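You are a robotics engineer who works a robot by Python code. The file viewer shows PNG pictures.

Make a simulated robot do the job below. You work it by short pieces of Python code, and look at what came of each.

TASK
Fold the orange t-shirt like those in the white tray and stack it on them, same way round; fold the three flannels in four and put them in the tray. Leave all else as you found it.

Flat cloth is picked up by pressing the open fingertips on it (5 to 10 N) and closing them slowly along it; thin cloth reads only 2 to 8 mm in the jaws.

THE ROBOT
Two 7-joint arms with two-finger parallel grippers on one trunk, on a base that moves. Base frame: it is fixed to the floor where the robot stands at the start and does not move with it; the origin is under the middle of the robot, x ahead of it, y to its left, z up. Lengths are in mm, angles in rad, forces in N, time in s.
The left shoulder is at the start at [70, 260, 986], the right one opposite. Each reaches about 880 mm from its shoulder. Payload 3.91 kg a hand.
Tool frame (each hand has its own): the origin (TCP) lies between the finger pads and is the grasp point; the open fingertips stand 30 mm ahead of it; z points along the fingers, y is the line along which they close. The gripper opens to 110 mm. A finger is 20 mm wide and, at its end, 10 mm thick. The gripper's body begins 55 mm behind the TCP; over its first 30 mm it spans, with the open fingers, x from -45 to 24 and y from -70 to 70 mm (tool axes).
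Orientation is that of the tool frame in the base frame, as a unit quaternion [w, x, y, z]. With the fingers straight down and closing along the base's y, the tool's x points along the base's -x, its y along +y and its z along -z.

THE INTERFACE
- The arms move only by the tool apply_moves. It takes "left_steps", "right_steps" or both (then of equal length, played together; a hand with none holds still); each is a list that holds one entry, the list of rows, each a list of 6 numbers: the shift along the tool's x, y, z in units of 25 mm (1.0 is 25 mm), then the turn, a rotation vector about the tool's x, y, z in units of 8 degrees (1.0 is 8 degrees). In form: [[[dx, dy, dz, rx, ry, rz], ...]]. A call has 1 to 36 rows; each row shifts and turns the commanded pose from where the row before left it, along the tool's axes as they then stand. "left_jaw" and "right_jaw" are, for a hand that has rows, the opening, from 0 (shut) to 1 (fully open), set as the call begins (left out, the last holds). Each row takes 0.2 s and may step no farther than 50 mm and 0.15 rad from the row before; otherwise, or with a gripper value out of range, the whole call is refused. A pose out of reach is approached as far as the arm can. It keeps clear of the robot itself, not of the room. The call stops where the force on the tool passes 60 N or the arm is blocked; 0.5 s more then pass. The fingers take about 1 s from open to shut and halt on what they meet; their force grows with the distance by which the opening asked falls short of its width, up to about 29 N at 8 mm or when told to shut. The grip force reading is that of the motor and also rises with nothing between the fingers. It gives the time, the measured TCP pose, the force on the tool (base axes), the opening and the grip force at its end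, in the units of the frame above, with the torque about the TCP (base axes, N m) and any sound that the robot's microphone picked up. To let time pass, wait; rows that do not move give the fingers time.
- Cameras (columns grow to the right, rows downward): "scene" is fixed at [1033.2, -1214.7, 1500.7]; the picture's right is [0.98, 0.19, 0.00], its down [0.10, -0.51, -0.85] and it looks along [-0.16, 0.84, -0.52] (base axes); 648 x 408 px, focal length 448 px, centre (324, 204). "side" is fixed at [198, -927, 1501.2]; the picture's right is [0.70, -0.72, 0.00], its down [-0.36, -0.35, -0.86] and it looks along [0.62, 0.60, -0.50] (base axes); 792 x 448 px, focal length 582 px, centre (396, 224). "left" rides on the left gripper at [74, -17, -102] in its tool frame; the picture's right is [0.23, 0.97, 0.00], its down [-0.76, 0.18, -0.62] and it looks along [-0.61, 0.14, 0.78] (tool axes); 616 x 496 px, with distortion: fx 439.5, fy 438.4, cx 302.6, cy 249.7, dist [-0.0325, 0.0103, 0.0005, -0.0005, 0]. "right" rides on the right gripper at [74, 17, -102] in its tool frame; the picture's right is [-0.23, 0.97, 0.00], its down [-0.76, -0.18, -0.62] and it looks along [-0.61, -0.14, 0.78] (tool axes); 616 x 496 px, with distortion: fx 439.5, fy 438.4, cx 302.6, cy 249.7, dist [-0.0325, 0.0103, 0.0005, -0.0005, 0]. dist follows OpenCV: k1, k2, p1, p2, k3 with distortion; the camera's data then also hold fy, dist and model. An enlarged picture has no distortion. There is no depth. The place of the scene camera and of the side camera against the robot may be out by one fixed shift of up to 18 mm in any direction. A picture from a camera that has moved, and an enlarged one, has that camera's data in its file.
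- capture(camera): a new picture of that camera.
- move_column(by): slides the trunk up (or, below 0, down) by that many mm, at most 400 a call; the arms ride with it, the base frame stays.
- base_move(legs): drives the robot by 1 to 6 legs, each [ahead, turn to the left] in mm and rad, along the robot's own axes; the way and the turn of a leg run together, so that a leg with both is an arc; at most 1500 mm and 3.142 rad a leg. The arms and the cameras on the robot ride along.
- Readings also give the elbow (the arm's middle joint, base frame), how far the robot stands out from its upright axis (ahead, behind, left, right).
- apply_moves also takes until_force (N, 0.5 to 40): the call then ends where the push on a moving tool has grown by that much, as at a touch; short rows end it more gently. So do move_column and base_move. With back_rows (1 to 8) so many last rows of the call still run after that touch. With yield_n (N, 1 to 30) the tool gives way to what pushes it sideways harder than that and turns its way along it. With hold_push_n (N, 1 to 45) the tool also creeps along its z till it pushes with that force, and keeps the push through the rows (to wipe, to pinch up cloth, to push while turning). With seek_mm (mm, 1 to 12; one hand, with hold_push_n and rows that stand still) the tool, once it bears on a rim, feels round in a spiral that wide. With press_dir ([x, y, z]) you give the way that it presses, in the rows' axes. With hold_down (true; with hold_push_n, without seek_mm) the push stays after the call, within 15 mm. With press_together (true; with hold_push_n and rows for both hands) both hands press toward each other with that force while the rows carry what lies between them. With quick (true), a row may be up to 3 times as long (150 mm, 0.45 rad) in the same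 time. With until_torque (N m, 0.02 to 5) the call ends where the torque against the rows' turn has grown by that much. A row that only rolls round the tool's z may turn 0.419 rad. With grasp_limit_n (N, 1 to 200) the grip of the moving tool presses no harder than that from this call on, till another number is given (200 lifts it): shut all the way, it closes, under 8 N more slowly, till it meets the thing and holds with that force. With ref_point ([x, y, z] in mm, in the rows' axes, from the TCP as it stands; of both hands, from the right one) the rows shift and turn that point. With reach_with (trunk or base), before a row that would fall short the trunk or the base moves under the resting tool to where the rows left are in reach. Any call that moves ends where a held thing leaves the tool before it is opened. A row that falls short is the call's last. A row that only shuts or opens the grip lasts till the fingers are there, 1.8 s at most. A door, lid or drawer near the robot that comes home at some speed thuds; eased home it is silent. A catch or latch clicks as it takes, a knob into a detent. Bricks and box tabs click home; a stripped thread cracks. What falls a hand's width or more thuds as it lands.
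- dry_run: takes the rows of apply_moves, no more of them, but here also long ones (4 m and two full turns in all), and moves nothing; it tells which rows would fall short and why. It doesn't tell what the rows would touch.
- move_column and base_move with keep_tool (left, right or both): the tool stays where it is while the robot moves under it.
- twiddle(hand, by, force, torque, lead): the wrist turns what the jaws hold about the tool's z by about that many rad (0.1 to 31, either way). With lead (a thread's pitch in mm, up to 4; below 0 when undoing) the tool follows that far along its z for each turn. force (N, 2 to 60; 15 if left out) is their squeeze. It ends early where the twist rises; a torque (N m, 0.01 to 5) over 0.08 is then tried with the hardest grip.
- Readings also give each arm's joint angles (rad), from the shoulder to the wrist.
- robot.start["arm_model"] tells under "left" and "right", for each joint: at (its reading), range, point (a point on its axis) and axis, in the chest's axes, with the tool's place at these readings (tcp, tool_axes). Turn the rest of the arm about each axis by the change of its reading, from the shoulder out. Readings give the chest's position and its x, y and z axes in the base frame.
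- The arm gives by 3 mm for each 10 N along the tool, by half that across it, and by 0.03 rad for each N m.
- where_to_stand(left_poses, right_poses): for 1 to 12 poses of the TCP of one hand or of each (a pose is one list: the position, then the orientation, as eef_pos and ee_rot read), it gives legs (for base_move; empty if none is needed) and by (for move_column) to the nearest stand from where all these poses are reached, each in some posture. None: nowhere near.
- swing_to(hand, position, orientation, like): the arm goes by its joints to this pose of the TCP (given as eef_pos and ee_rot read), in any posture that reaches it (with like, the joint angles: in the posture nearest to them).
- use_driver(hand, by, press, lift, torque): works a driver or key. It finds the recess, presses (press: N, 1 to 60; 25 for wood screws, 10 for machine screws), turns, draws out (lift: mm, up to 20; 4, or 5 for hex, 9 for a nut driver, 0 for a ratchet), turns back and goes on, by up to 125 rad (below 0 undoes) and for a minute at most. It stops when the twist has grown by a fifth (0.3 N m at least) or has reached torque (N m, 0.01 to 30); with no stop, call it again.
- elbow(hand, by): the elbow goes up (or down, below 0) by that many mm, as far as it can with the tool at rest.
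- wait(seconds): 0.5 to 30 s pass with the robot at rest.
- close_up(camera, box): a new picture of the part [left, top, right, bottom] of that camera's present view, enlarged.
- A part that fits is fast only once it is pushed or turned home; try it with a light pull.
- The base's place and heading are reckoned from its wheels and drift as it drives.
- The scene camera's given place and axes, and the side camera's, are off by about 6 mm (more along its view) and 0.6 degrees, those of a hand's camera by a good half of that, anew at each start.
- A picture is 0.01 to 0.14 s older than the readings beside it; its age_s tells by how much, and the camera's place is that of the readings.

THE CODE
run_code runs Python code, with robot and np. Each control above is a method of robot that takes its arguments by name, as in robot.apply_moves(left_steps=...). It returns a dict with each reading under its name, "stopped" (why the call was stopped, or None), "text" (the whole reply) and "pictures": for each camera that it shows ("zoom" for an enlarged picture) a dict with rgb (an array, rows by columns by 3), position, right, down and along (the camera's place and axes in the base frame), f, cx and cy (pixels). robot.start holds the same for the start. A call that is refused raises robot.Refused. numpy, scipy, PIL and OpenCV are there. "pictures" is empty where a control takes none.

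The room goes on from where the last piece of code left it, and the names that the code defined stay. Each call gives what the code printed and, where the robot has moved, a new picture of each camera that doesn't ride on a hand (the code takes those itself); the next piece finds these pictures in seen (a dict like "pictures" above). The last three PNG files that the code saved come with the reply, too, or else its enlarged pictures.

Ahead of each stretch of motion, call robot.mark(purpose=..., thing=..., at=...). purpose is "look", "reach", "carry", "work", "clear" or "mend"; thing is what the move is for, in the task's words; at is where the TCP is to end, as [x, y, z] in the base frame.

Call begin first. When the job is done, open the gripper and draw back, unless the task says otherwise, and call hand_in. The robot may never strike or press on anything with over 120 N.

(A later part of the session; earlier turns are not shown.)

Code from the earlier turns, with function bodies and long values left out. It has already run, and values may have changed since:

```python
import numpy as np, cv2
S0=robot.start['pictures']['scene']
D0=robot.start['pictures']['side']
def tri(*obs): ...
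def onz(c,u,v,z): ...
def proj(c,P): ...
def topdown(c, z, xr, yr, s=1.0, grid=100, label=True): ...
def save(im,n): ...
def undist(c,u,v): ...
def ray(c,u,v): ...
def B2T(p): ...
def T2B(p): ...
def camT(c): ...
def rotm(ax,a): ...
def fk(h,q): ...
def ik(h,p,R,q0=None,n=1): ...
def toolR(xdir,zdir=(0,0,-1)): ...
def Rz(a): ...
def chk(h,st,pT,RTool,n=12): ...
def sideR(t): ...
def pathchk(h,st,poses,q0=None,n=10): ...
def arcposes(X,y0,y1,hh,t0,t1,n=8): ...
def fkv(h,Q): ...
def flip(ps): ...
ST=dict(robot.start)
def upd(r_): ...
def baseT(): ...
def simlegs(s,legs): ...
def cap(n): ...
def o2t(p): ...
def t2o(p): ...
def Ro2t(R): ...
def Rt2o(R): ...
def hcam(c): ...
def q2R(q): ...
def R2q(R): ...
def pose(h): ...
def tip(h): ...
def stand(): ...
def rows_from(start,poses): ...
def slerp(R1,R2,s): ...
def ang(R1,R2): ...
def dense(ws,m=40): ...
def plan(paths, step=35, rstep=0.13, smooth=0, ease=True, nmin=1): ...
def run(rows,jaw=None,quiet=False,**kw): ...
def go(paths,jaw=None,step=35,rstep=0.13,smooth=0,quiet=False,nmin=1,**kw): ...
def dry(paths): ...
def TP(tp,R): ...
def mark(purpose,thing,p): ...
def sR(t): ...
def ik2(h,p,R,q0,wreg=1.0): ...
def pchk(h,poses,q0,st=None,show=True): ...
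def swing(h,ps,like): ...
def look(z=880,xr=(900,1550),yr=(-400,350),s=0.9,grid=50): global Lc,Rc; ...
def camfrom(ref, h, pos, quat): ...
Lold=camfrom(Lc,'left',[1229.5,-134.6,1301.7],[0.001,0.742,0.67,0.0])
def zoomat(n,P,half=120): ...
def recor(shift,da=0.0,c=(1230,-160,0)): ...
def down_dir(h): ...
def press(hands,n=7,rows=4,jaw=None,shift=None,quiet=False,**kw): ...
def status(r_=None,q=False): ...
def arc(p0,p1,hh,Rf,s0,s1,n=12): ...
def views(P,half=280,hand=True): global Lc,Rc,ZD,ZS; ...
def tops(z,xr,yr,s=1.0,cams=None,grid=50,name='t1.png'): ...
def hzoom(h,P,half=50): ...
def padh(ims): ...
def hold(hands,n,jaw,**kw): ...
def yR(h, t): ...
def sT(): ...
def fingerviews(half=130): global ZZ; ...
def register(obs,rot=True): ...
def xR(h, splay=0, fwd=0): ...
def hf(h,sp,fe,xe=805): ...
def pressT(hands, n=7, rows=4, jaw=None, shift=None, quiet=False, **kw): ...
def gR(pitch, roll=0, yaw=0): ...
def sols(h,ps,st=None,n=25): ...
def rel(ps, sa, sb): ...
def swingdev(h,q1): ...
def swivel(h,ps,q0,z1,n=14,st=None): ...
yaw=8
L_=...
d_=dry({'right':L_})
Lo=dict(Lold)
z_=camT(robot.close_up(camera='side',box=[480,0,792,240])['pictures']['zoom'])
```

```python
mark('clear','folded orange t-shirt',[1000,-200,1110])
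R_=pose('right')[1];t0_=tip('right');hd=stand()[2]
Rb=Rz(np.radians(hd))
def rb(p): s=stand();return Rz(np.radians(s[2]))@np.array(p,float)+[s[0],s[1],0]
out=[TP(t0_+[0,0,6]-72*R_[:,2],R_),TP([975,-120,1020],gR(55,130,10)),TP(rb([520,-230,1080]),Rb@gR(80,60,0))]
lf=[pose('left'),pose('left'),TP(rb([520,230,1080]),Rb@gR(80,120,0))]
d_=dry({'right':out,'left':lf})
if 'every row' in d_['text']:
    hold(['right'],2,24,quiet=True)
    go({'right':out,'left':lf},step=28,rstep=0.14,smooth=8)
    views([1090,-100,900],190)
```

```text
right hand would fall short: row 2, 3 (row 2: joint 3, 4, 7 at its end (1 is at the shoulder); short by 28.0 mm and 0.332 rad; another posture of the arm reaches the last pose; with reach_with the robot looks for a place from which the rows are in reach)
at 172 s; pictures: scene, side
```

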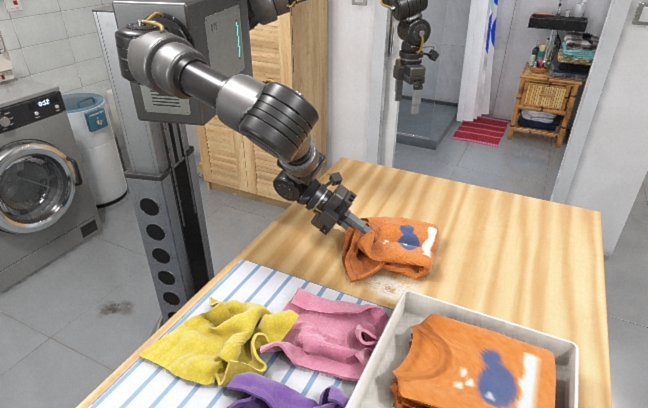

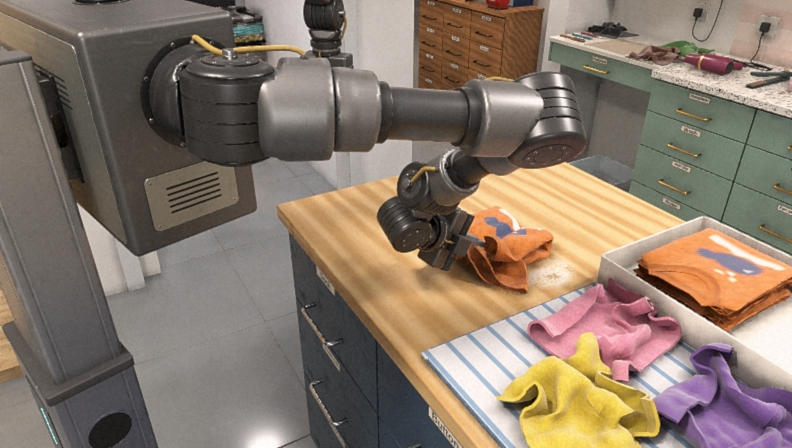

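```python
out=[TP(t0_+[0,0,6]-70*R_[:,2],R_),TP([1030,-115,1010],gR(40,120,10)),TP(rb([580,-230,1080]),Rb@gR(75,70,0))]
lf=[pose('left'),pose('left'),TP(rb([560,230,1080]),Rb@gR(75,110,0))]
d_=dry({'right':out,'left':lf})
if 'every row' in d_['text']:
    hold(['right'],2,24,quiet=True)
    go({'right':out,'left':lf},step=28,rstep=0.14,smooth=6)
    views([1090,-100,900],190)
```

```text
right hand would fall short: row 3 (row 3: joint 5, 7 at its end (1 is at the shoulder); short by 96.0 mm and 0.855 rad; another posture of the arm reaches the last pose; with reach_with the robot looks for a place from which the rows are in reach)
at 172 s; pictures: scene, side
```

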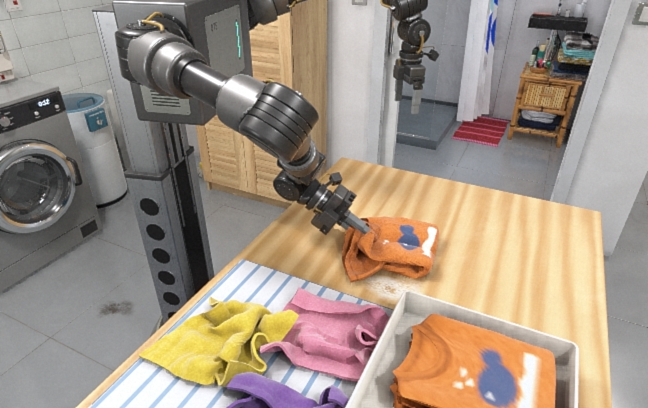

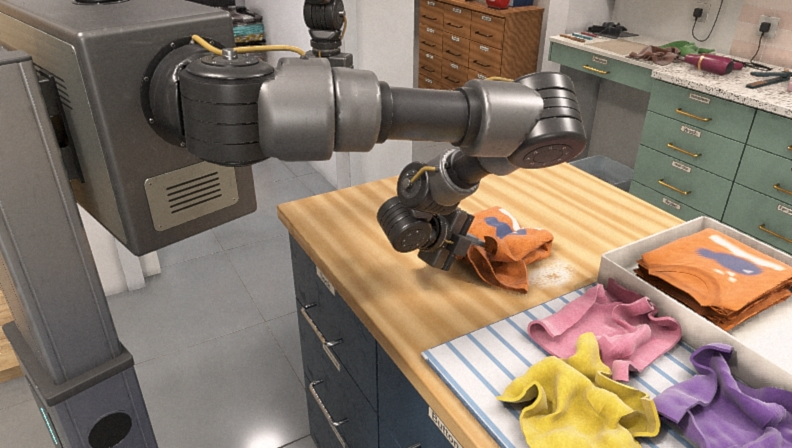

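```python
def dryq(paths):
    r_=robot.dry_run(**{h+'_steps':[rows_from(pose(h),w)] for h,w in paths.items()});return 'every row' in r_['text'],r_['text']
found=None
for back,p1,x2,p2,r2,y2 in [(62,40,1050,60,150,0),(62,40,1060,65,140,-5),(60,38,1070,55,150,-5),(60,42,1050,70,130,5)]:
    out=[TP(t0_+[0,0,12]-back*R_[:,2],gR(p1,180,6)),TP([x2,-115,1020],gR(p2,r2,y2)),TP(rb([580,-230,1080]),Rb@gR(80,70,0))]
    ok,tx=dryq({'right':out,'left':lf});print(ok,tx[:150])
    if ok: found=out;break
if found:
    hold(['right'],2,24,quiet=True)
    go({'right':found,'left':lf},step=28,rstep=0.14,smooth=6)
    views([1090,-100,900],190)
```

```text
False right hand would fall short: row 1, 2, 3 (row 1: joint 7 at its end (1 is at the shoulder); short by 12.0 mm and 0.035 rad; another posture of the arm
False right hand would fall short: row 1, 2, 3 (row 1: joint 7 at its end (1 is at the shoulder); short by 12.0 mm and 0.035 rad; another posture of the arm
False right hand would fall short: row 2, 3 (row 2: joint 7 at its end (1 is at the shoulder); short by 106.0 mm and 0.716 rad; another posture of the arm r
False right hand would fall short: row 1, 2, 3 (row 1: joint 7 at its end (1 is at the shoulder); short by 22.0 mm and 0.052 rad; another posture of the arm
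at 172 s; pictures: scene, side
```

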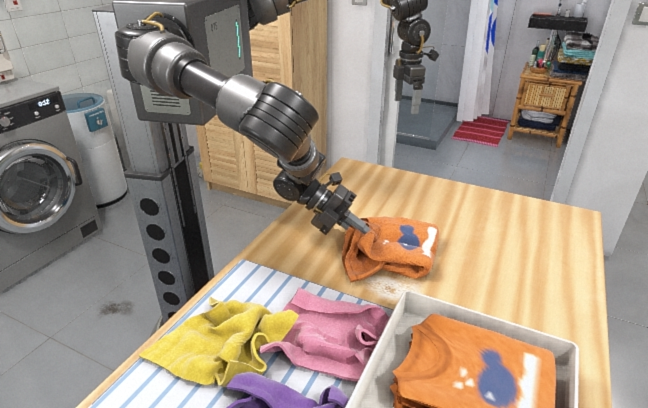

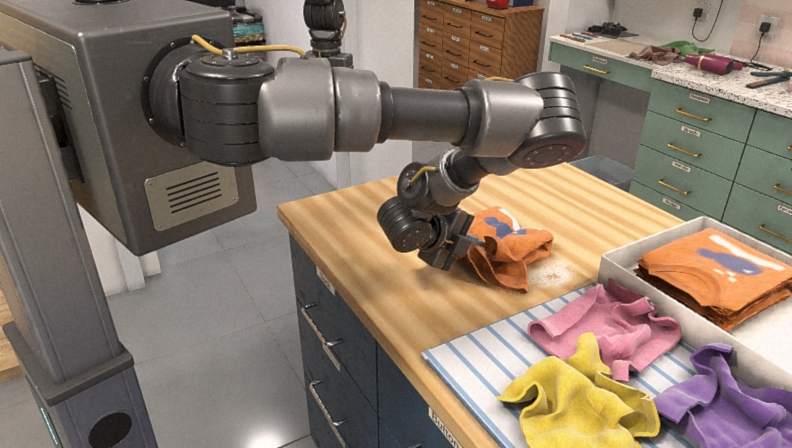

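```python
found=None
for y1,x2,p2,r2,y2 in [(2,1060,38,120,-8),(0,1100,40,120,-10),(4,1140,40,130,-3),(8,1170,40,130,0),(0,1040,36,100,-15)]:
    out=[TP(t0_+[0,0,6]-68*R_[:,2],gR(32,180,y1)),TP([x2,-125,1030],gR(p2,r2,y2)),TP(rb([620,-230,1085]),Rb@gR(75,70,-10))]
    ok,tx=dryq({'right':out,'left':lf});print(ok,tx[:150])
    if ok: found=out;break
if found:
    hold(['right'],2,24,quiet=True)
    go({'right':found,'left':lf},step=28,rstep=0.14,smooth=6)
    views([1090,-100,900],190)
```

```text
False right hand would fall short: row 3 (row 3: joint 6 at its end (1 is at the shoulder); short by 89.0 mm and 0.716 rad; another posture of the arm reach
False right hand would fall short: row 3 (row 3: joint 6 at its end (1 is at the shoulder); short by 67.0 mm and 0.628 rad; another posture of the arm reach
False right hand would fall short: row 3 (row 3: joint 6 at its end (1 is at the shoulder); short by 53.0 mm and 0.611 rad; another posture of the arm reach
False right hand would fall short: row 3 (row 3: joint 6 at its end (1 is at the shoulder); short by 51.0 mm and 0.559 rad; another posture of the arm reach
False right hand would fall short: row 2, 3 (row 2: joint 6 at its end (1 is at the shoulder); short by 4.0 mm and 0.052 rad; another posture of the arm rea
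at 172 s; pictures: scene, side
```

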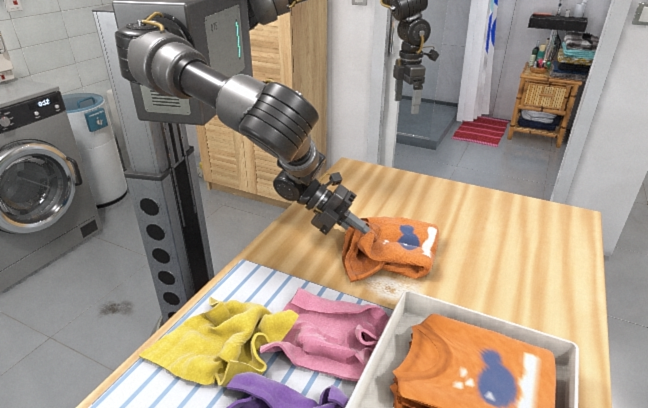

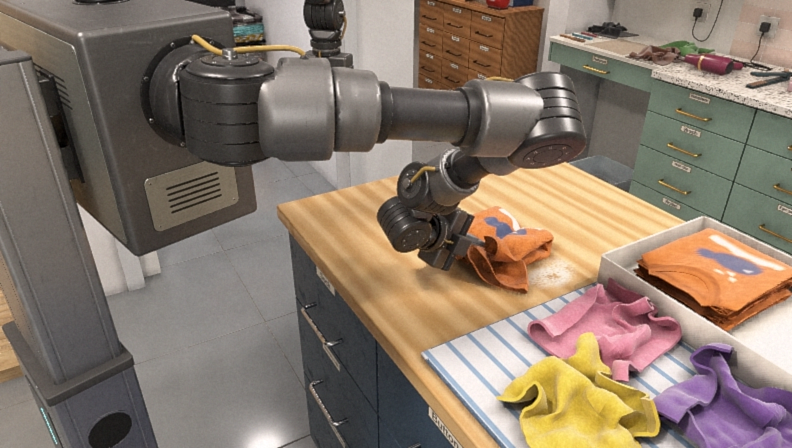

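```python
found=None
for y1,x2,p2,r2,y2 in [(10,1020,36,125,22),(10,1040,38,120,25),(8,1060,36,120,20),(12,1080,40,130,25)]:
    out=[TP(t0_+[0,0,6]-68*R_[:,2],gR(32,178,y1)),TP([x2,-105,990],gR(p2,r2,y2)),TP([1070,-85,1050],gR(60,90,25)),TP(rb([620,-230,1085]),Rb@gR(80,70,0))]
    ok,tx=dryq({'right':out,'left':[lf[0]]+lf});print(ok,tx[:150])
    if ok: found=out;break
if found:
    hold(['right'],2,24,quiet=True)
    go({'right':found,'left':[lf[0]]+lf},step=28,rstep=0.14,smooth=6)
    views([1090,-100,900],190)
```

```text
True every row is in reach
l tip [ 936.   369.6 1079.9] F [-0.1  0.2 -0.5] w 109.9 gf 0.0 q [2.0, 0.6, -2.0, 1.9, -1.2, 0.0, 0.1]
r tip [1113.7  -57.3 1084.6] F [-0.1 -0.   0. ] w 24.1 gf 0.0 q [2.0, 0.4, -2.1, 1.6, -1.2, 0.2, -0.1]
t 177.3 stopped None
at 177 s; pictures: scene, side, z.png, h.png
```

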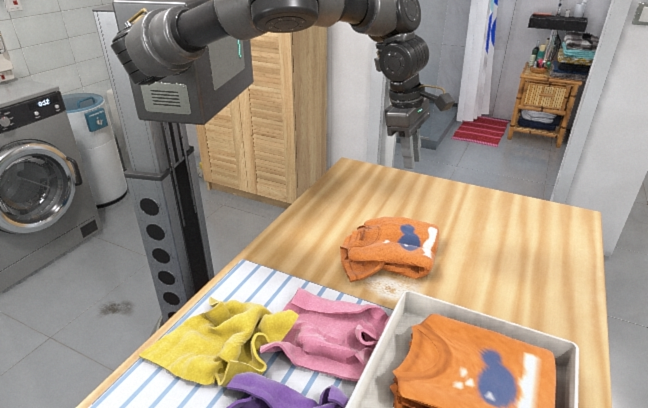

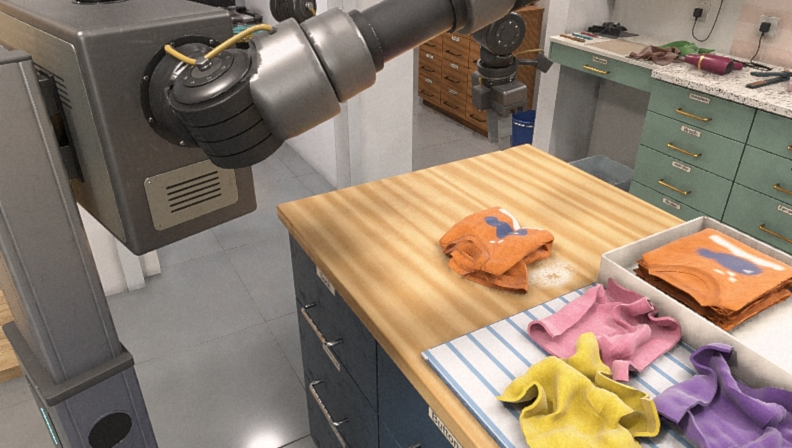

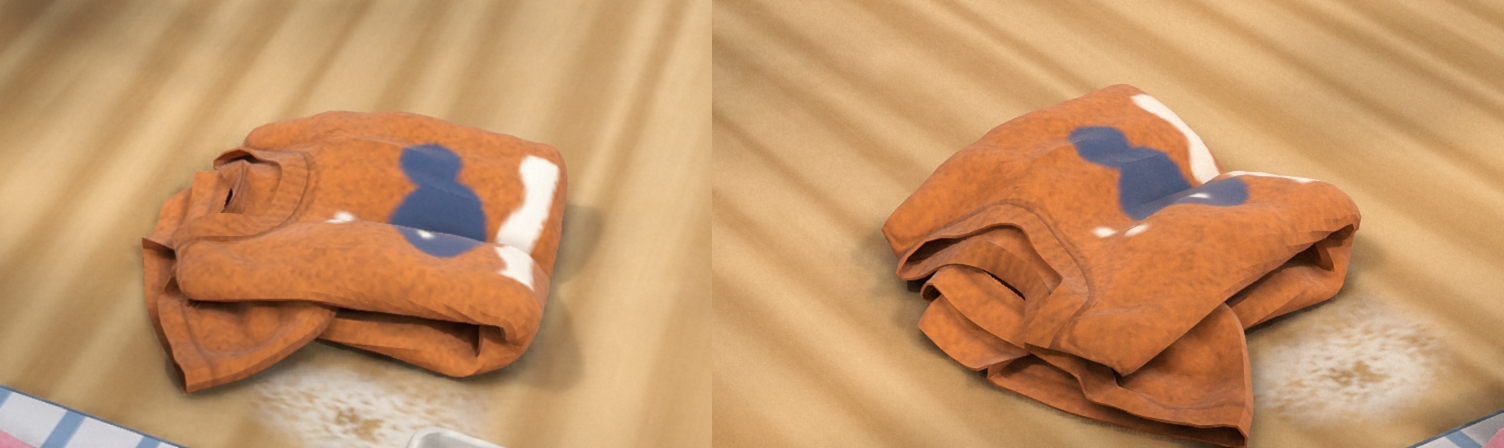

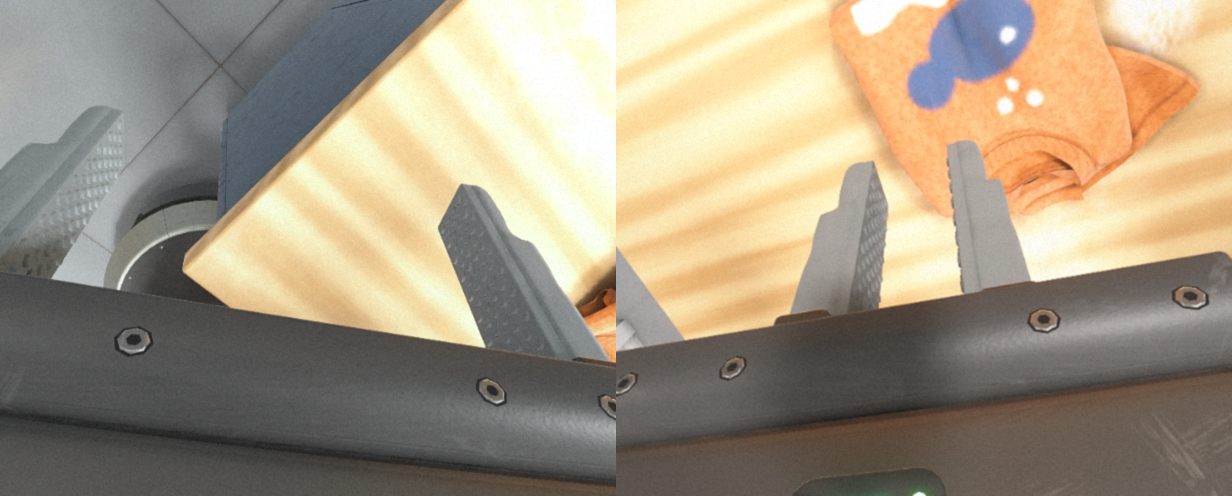

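```python
fingerviews(130)
```

```text
scene left 1 [374. 240.]
scene left -1 [284. 171.]
scene right 1 [308. 223.]
scene right -1 [341. 186.]
side left 1 [557. 232.]
side left -1 [238. 216.]
side right 1 [427. 247.]
side right -1 [367. 204.]
at 177 s; pictures: scene.png, side.png
```

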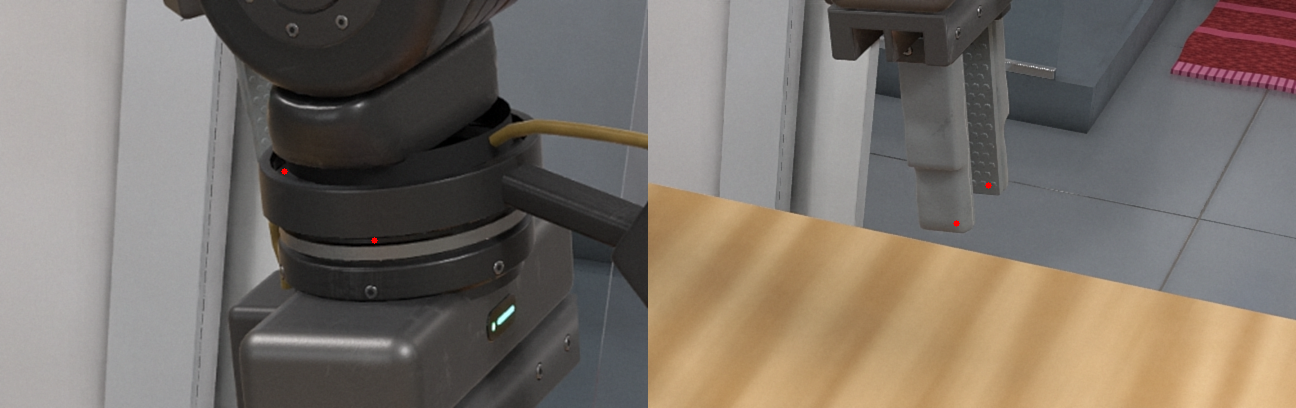

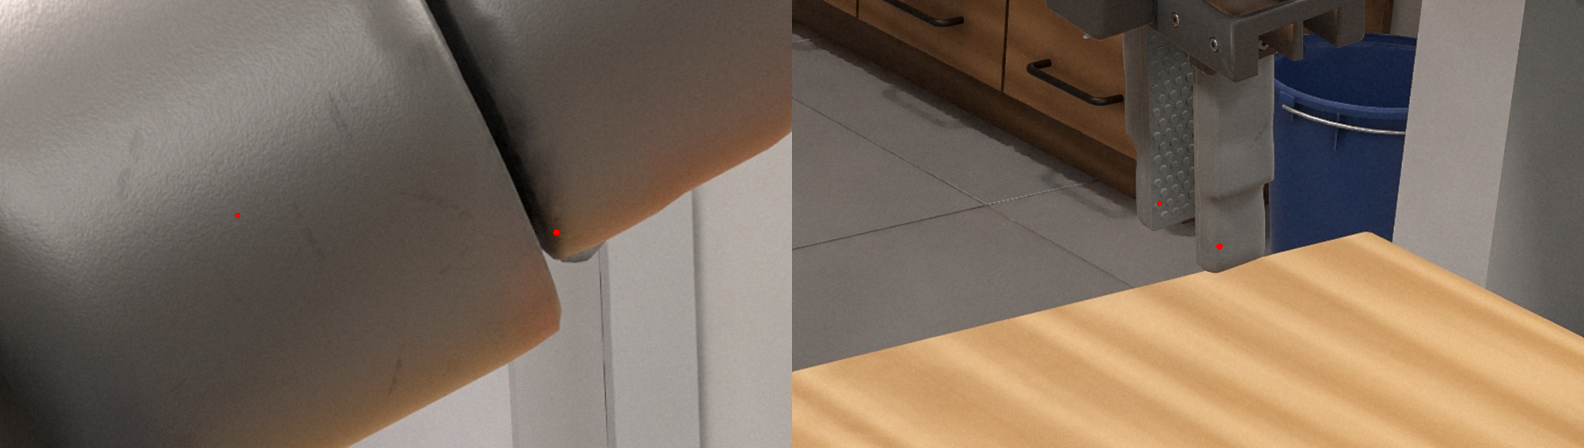

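```python
register({('scene','right',1):(297,225),('scene','right',-1):(333,189),('side','right',1):(440,260),('side','right',-1):(380,220),('side','left',1):(580,254)},rot=False)
s0=sT();print(s0)
a0=np.radians(92)-s0[2]
legs=[[0,a0],[300,0],[390*np.radians(92),-np.radians(92)],[600,0]]
tr=simlegs(s0,legs);print(tr[-1],[np.hypot(tr[:,0]-p[0],tr[:,1]-p[1]).min().round() for p in [(790,300),(768,155),(768,7),(1200,297)]])
mark('mend','folded orange t-shirt',[1190,-90,960])
r_=upd(robot.base_move(legs=[[float(a),float(b)] for a,b in legs]));status(r_);print(np.round(stand(),1))
Lc,Rc=hcam(cap('left')),hcam(cap('right'));save(np.hstack([Lc['rgb'],Rc['rgb']]),'h.png')
save(padh([topdown(c_,14,(1000,2700),(-500,1300),0.4) for c_ in (Lc,Rc)]),'t1.png')
```

```text
shift [-1.08 -9.76  0.  ] resid [3.1 2.3 1.4 2.1 5.6]
[ 454.7   -9.6   15.3 1292.7]
[ 4.54719938e+02 -9.62986862e+00  2.66493456e-01]
[1.43402926e+03 6.93815527e+02 3.21964677e-15] [np.float64(346.0), np.float64(319.0), np.float64(314.0), np.float64(397.0)]
l tip [1995.6  886.9 1079.7] F [0.3 0.4 0.1] w 109.9 gf 0.0 q [2.0, 0.6, -2.0, 1.9, -1.2, 0.0, 0.1]
r tip [2047.5  426.5 1084.6] F [ 0.1 -0.1 -0.1] w 24.1 gf 0.0 q [2.0, 0.4, -2.1, 1.6, -1.2, 0.2, -0.1]
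t 190.0 stopped None | cut short: leg 3
[ 1.4320e+03  6.6550e+02 -9.0000e-01  1.2927e+03]
at 190 s; pictures: scene, side, h.png, t1.png
```

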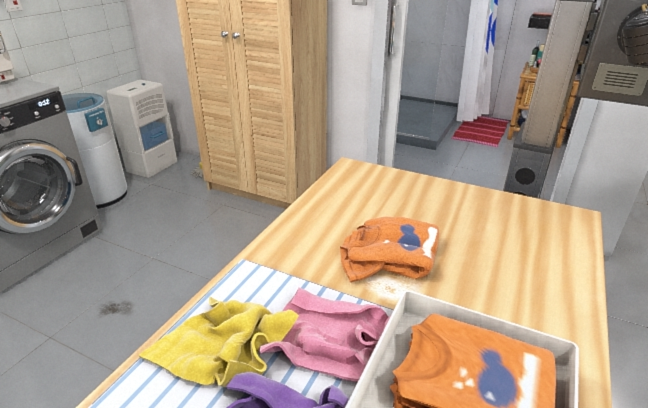

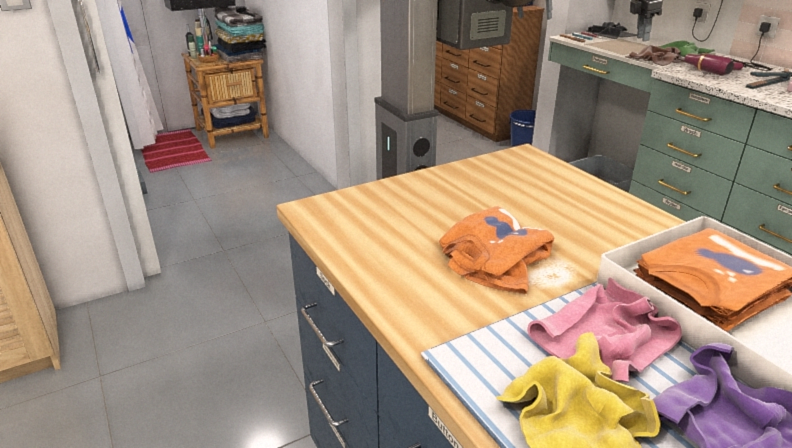

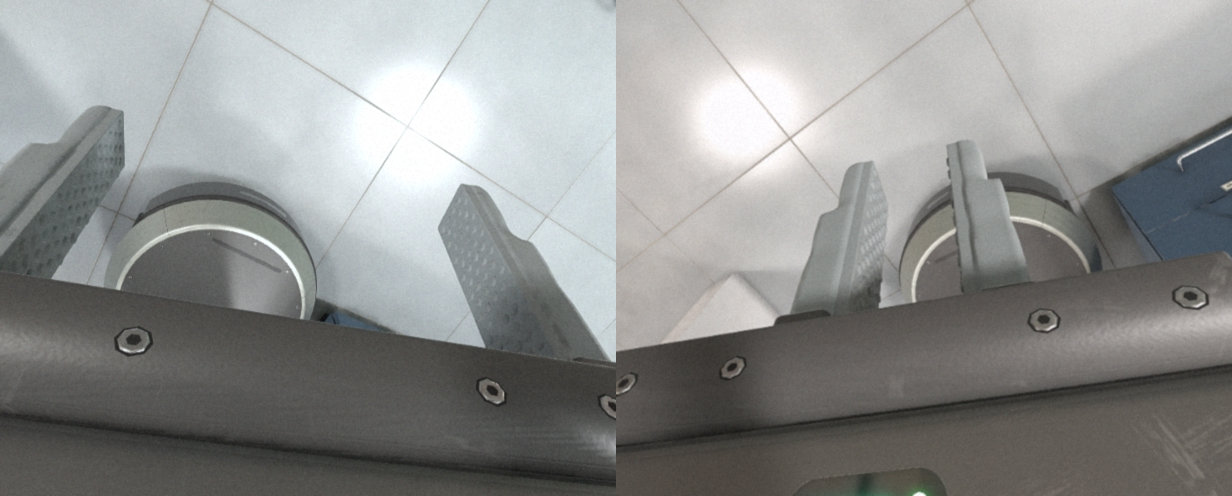

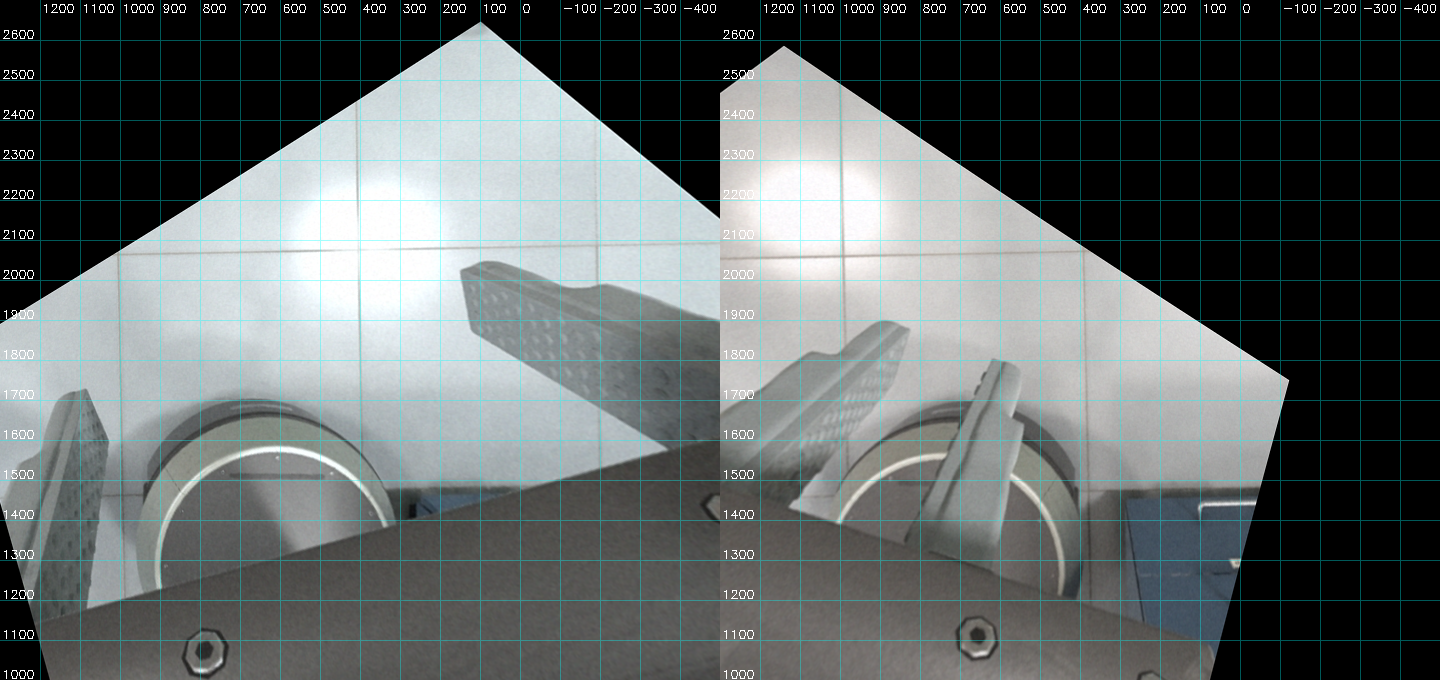

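```python
recor((12,-12,0),-1.0,(2075,400,0));s0=sT();print(s0)
a=np.radians(-90)-s0[2]
legs=[[75,0],[-385*a,a],[0,0],[0,-np.pi/2]]
tr=simlegs(s0,legs[:2]);legs[2]=[tr[-1,1]+205,0];tr=simlegs(s0,legs)
print(legs,tr[-1],[np.hypot(tr[:,0]-p[0],tr[:,1]-p[1]).min().round() for p in [(1525,300),(1548,150),(1548,0)]])
r_=upd(robot.base_move(legs=[[float(a),float(b)] for a,b in legs]));status(r_);print(np.round(stand(),1))
fingerviews(150)
```

```text
[ 1.44868849e+03  6.64685498e+02 -3.39598370e-02]
[[75, 0], [np.float64(591.6820485644146), np.float64(-1.5368364897777)], [np.float64(482.3458356672695), 0], [0, -1.5707963267948966]] [1895.58786017 -205.           -3.14159265] [np.float64(358.0), np.float64(348.0), np.float64(348.0)]
l tip [1322.7 -413.1 1080.5] F [-0.2 -0.5  0.1] w 109.9 gf 0.2 q [2.0, 0.6, -2.0, 1.9, -1.2, 0.0, 0.1]
r tip [1272.5   47.4 1085. ] F [-0.3 -0.2 -0.4] w 24.1 gf 0.1 q [2.0, 0.4, -2.1, 1.6, -1.2, 0.2, -0.1]
t 201.7 stopped None | cut short: leg 2
[1887.3 -193.2  178.8 1292.7]
scene left 1 [305. 103.]
scene left -1 [349. 322.]
scene right 1 [342. 192.]
scene right -1 [303. 211.]
side left 1 [371. 156.]
side left -1 [764. 298.]
side right 1 [379. 211.]
side right -1 [412. 236.]
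at 202 s; pictures: scene, side, scene.png, side.png
```

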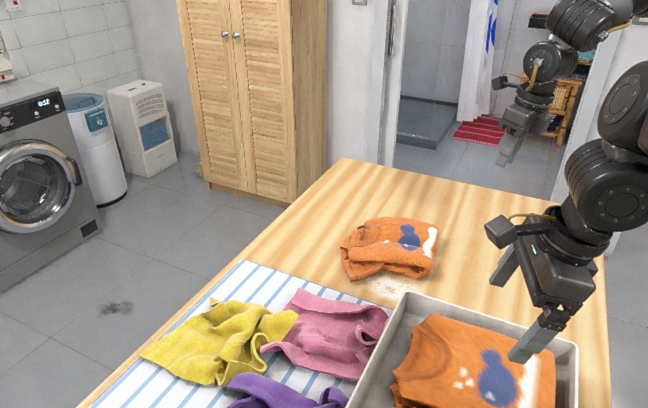

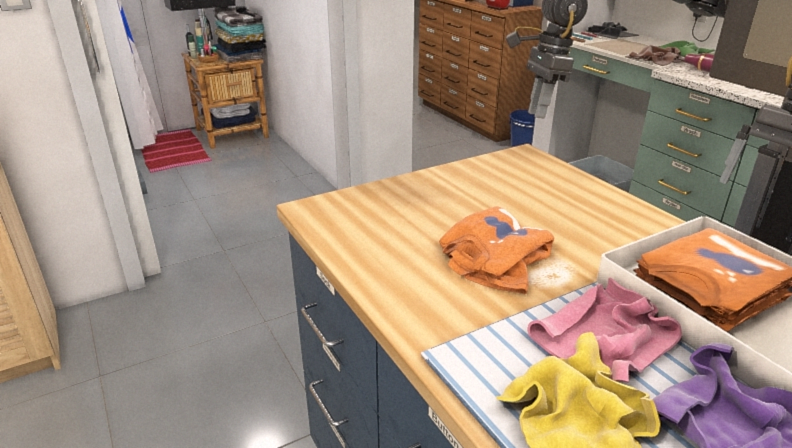

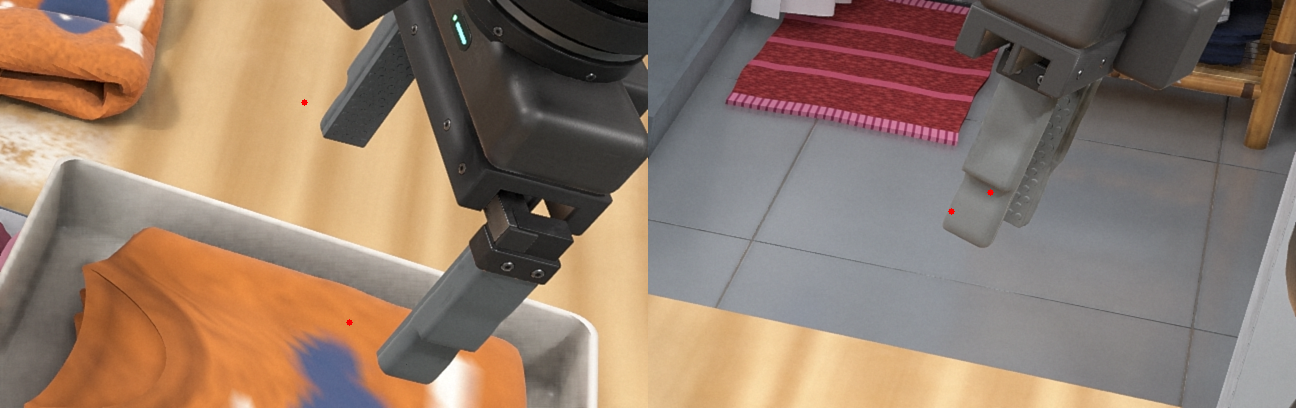

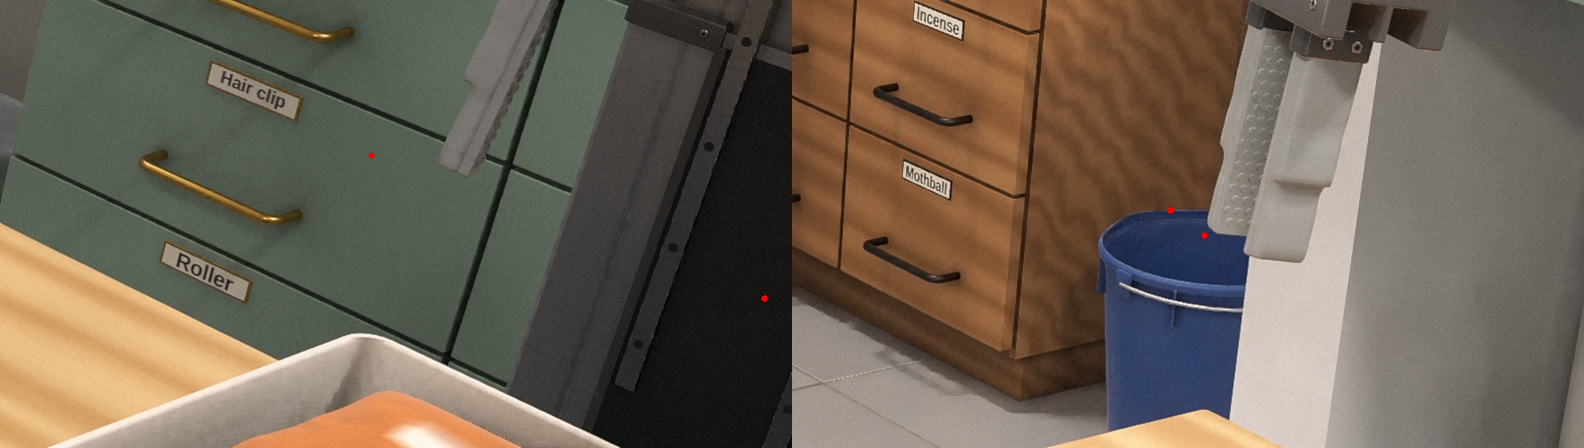

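```python
register({('scene','left',1):(344,138),('scene','left',-1):(407,370),('scene','right',1):(363,217),('scene','right',-1):(320,235),('side','left',1):(460,169),('side','right',1):(443,229),('side','right',-1):(482,254)})
Lc,Rc=hcam(cap('left')),hcam(cap('right'));save(np.hstack([Lc['rgb'],Rc['rgb']]),'h.png')
save(padh([topdown(Lc,941,(1150,1550),(-800,-200),1.2,grid=50),topdown(Rc,895,(950,1550),(-300,300),0.9,grid=50)]),'t1.png')
```

```text
shift [ 15.22 -20.41   1.26] resid [1.9 3.7 0.6 1.9 1.5 3.1 3.1]
[1903.5 -200.5  180.1 1292.7]
at 202 s; pictures: h.png, t1.png
```

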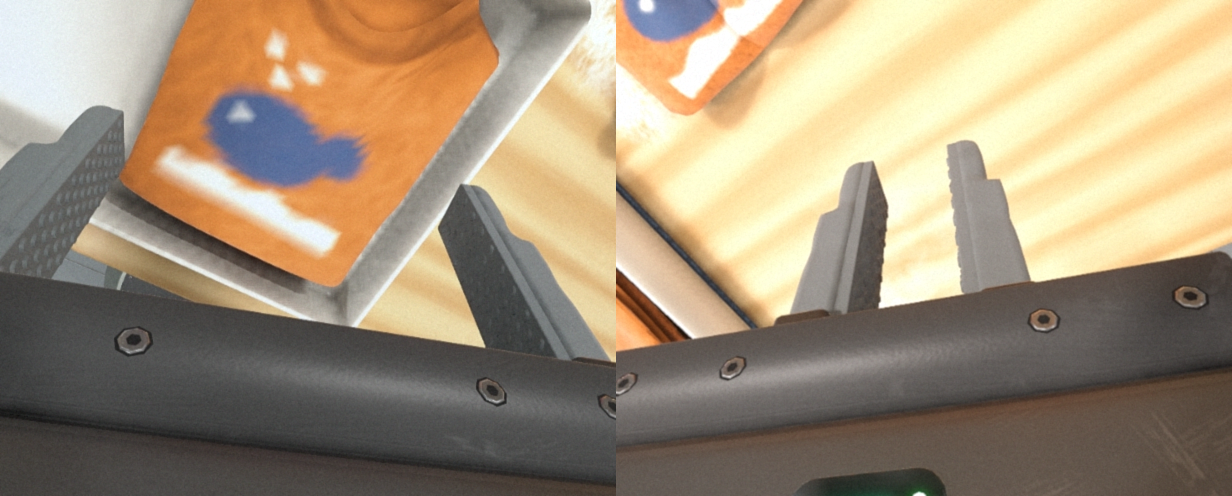

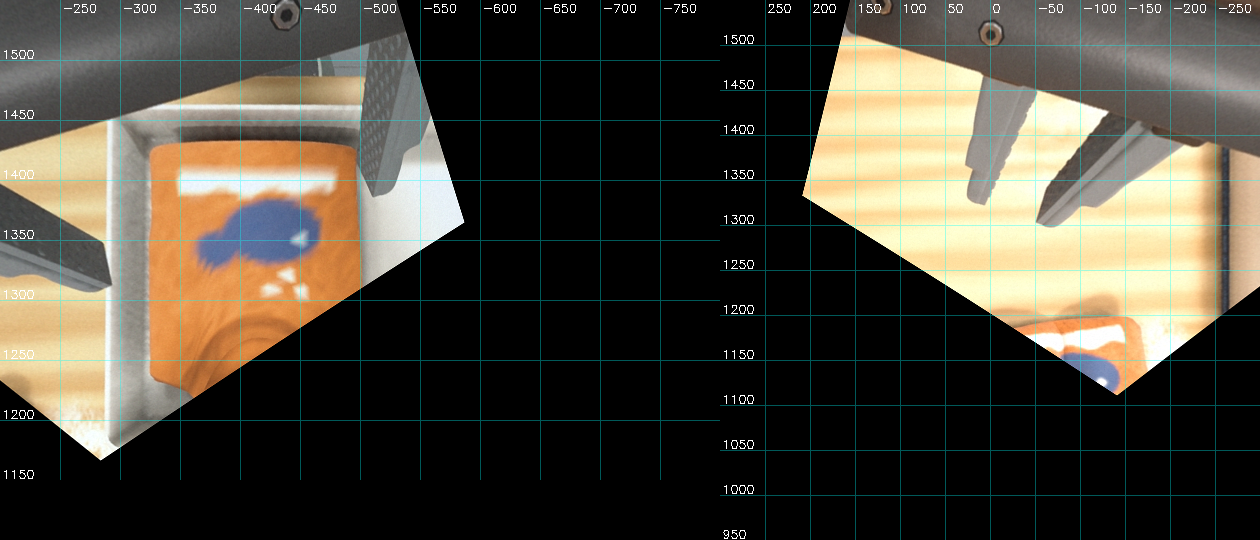

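```python
r_=upd(robot.base_move(legs=[[54,0]]));status(r_);print(np.round(stand(),1))
RF=Rz(np.pi)
def fR(h,splay=0,fwd=0,yaw=0): return Rz(np.radians(yaw))@RF@xR(h,splay,fwd)
ZS,ZD=zoomat('scene',[1100,-90,900],170),zoomat('side',[1100,-90,900],190)
save(np.hstack([cv2.resize(ZS['rgb'],(712,448)),ZD['rgb']]),'z.png')
s=stand()
for cz in (1180,1230):
    st=(s[0],s[1],s[2],cz);print(cz)
    for h,yg,yp in(('left',-135,-466),('right',-30,-352)):
        pchk(h,[TP([1178,yg,885],fR(h,20,0,6)),TP([1178,yg,1130],fR(h,20,0,0)),TP([1240,yp,1140],fR(h,20,15)),TP([1330,yp,1060],fR(h,20,30)),TP([1405,yp,965],fR(h,20,45))],ST[h+'_joint angles'],st)
```

```text
l tip [1283.8 -433.8 1076.4] F [-0.5 -0.4 -0.3] w 109.9 gf 0.1 q [2.0, 0.6, -2.0, 1.9, -1.2, 0.0, 0.1]
r tip [1223.4   25.4 1080.1] F [-0.5  0.3 -0.8] w 24.1 gf 0.0 q [2.0, 0.4, -2.1, 1.6, -1.2, 0.2, -0.1]
t 203.3 stopped None
[1842.2 -201.2  180.3 1292.5]
1180
left [1179 -145  913] 0.0 [ 1.68 -0.21 -2.14  0.7  -0.86  0.65  1.28] elbow [1409 -358 1203]
left [1178 -145 1158] 0.1 [ 2.1  -0.28 -2.47  0.62 -0.55  1.29  1.57] elbow [1452 -340 1340]
left [1247 -476 1167] 0.0 [ 2.33  0.67 -2.13  1.58 -1.02  0.6   0.99] elbow [1537 -677 1385]
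left [1344 -476 1084] 0.0 [ 2.24  1.01 -1.99  2.26 -0.96  0.01  1.19] elbow [1591 -768 1310]
left [1425 -476  985] 32.5 [ 2.22  1.18 -2.55  2.49 -0.38 -0.5   0.71] elbow [1633 -806 1256]
right [1177  -20  913] 0.0 [ 1.71  0.3  -2.05  1.   -1.02  0.62  0.73] elbow [1403  143 1217]
right [1178  -20 1158] 0.0 [ 2.17  0.18 -2.33  0.91 -1.1   1.1   0.86] elbow [1447  103 1374]
right [1247 -342 1167] 0.0 [ 2.18 -0.23 -1.9   1.03 -1.    0.58  1.45] elbow [1469  -57 1379]
right [1344 -342 1084] 0.0 [ 2.11 -0.14 -1.77  1.74 -1.04 -0.12  1.86] elbow [1451  -27 1366]
right [1425 -342  985] 2.5 [ 1.89 -0.38 -1.8   2.02 -1.45 -0.66  2.35] elbow [1447 -112 1281]
1230
left [1179 -145  913] 0.1 [ 1.57 -0.25 -2.17  0.6  -0.83  0.63  1.24] elbow [1412 -347 1214]
left [1178 -145 1158] 0.1 [ 2.03 -0.27 -2.36  0.65 -0.73  1.14  1.4 ] elbow [1441 -342 1369]
left [1247 -476 1167] 0.0 [ 2.25  0.71 -2.12  1.65 -0.97  0.49  1.02] elbow [1527 -689 1408]
left [1344 -476 1084] 0.0 [ 2.14  1.02 -2.05  2.28 -0.88 -0.12  1.14] elbow [1580 -770 1337]
left [1425 -476  985] 17.8 [ 1.96  1.18 -2.55  2.49 -0.13 -0.69  0.46] elbow [1617 -806 1266]
right [1177  -20  913] 0.0 [ 1.6   0.29 -2.01  0.92 -1.02  0.57  0.66] elbow [1399  137 1228]
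right [1178  -20 1158] 0.0 [ 2.09  0.25 -2.22  1.01 -1.08  0.94  0.9 ] elbow [1437  127 1398]
right [1247 -342 1167] 0.0 [ 2.07 -0.2  -1.84  1.1  -1.02  0.42  1.45] elbow [1447  -47 1398]
right [1344 -342 1084] 0.0 [ 2.   -0.16 -1.79  1.75 -1.05 -0.24  1.85] elbow [1432  -32 1377]
right [1425 -342  985] 5.6 [ 1.74 -0.38 -1.88  1.97 -1.45 -0.79  2.29] elbow [1435 -112 1278]
at 203 s; pictures: scene, side, z.png
```

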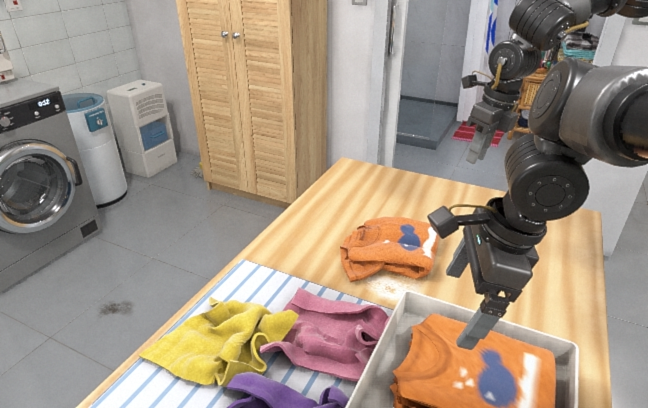

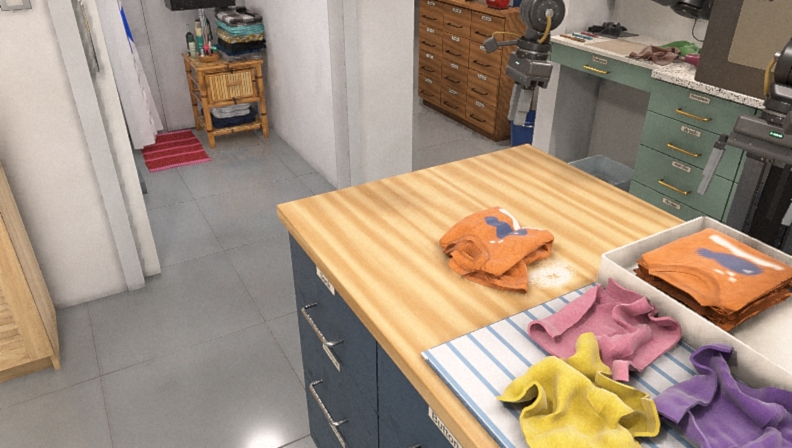

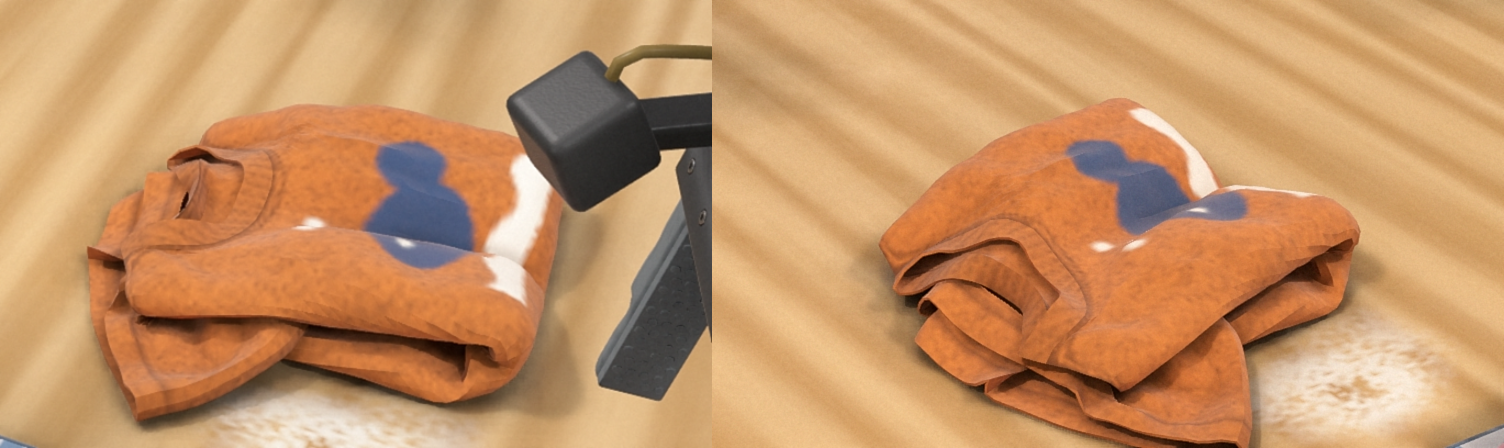

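```python
mark('reach','folded orange t-shirt',[1178,-85,910])
r_=upd(robot.move_column(by=-65))
P={'left':[TP([1220,-250,1005],fR('left',12,5,3)),TP([1180,-138,950],fR('left',20,0,5))],'right':[TP([1195,0,985],fR('right',12,3,3)),TP([1172,-28,950],fR('right',20,0,5))]}
ok,tx=dryq(P);print(tx)
if ok:
    go(P,jaw=54,step=30,smooth=12)
    views([1130,-90,900],170)
    tops(898,(1060,1240),(-200,40),2.8,cams=[Lc,Rc],grid=20)
```

```text
every row is in reach
l tip [1179.9 -137.8  948.5] F [ 0.7 -0.   0.3] w 54.5 gf 0.1 q [1.7, -0.3, -2.1, 0.5, -1.0, 0.7, 1.1]
r tip [1171.9  -27.8  948.5] F [-0.1  0.2 -0.2] w 54.1 gf 0.1 q [1.7, 0.2, -1.9, 0.8, -1.2, 0.6, 0.6]
t 208.3 stopped None
at 208 s; pictures: scene, side, z.png, h.png, t1.png
```

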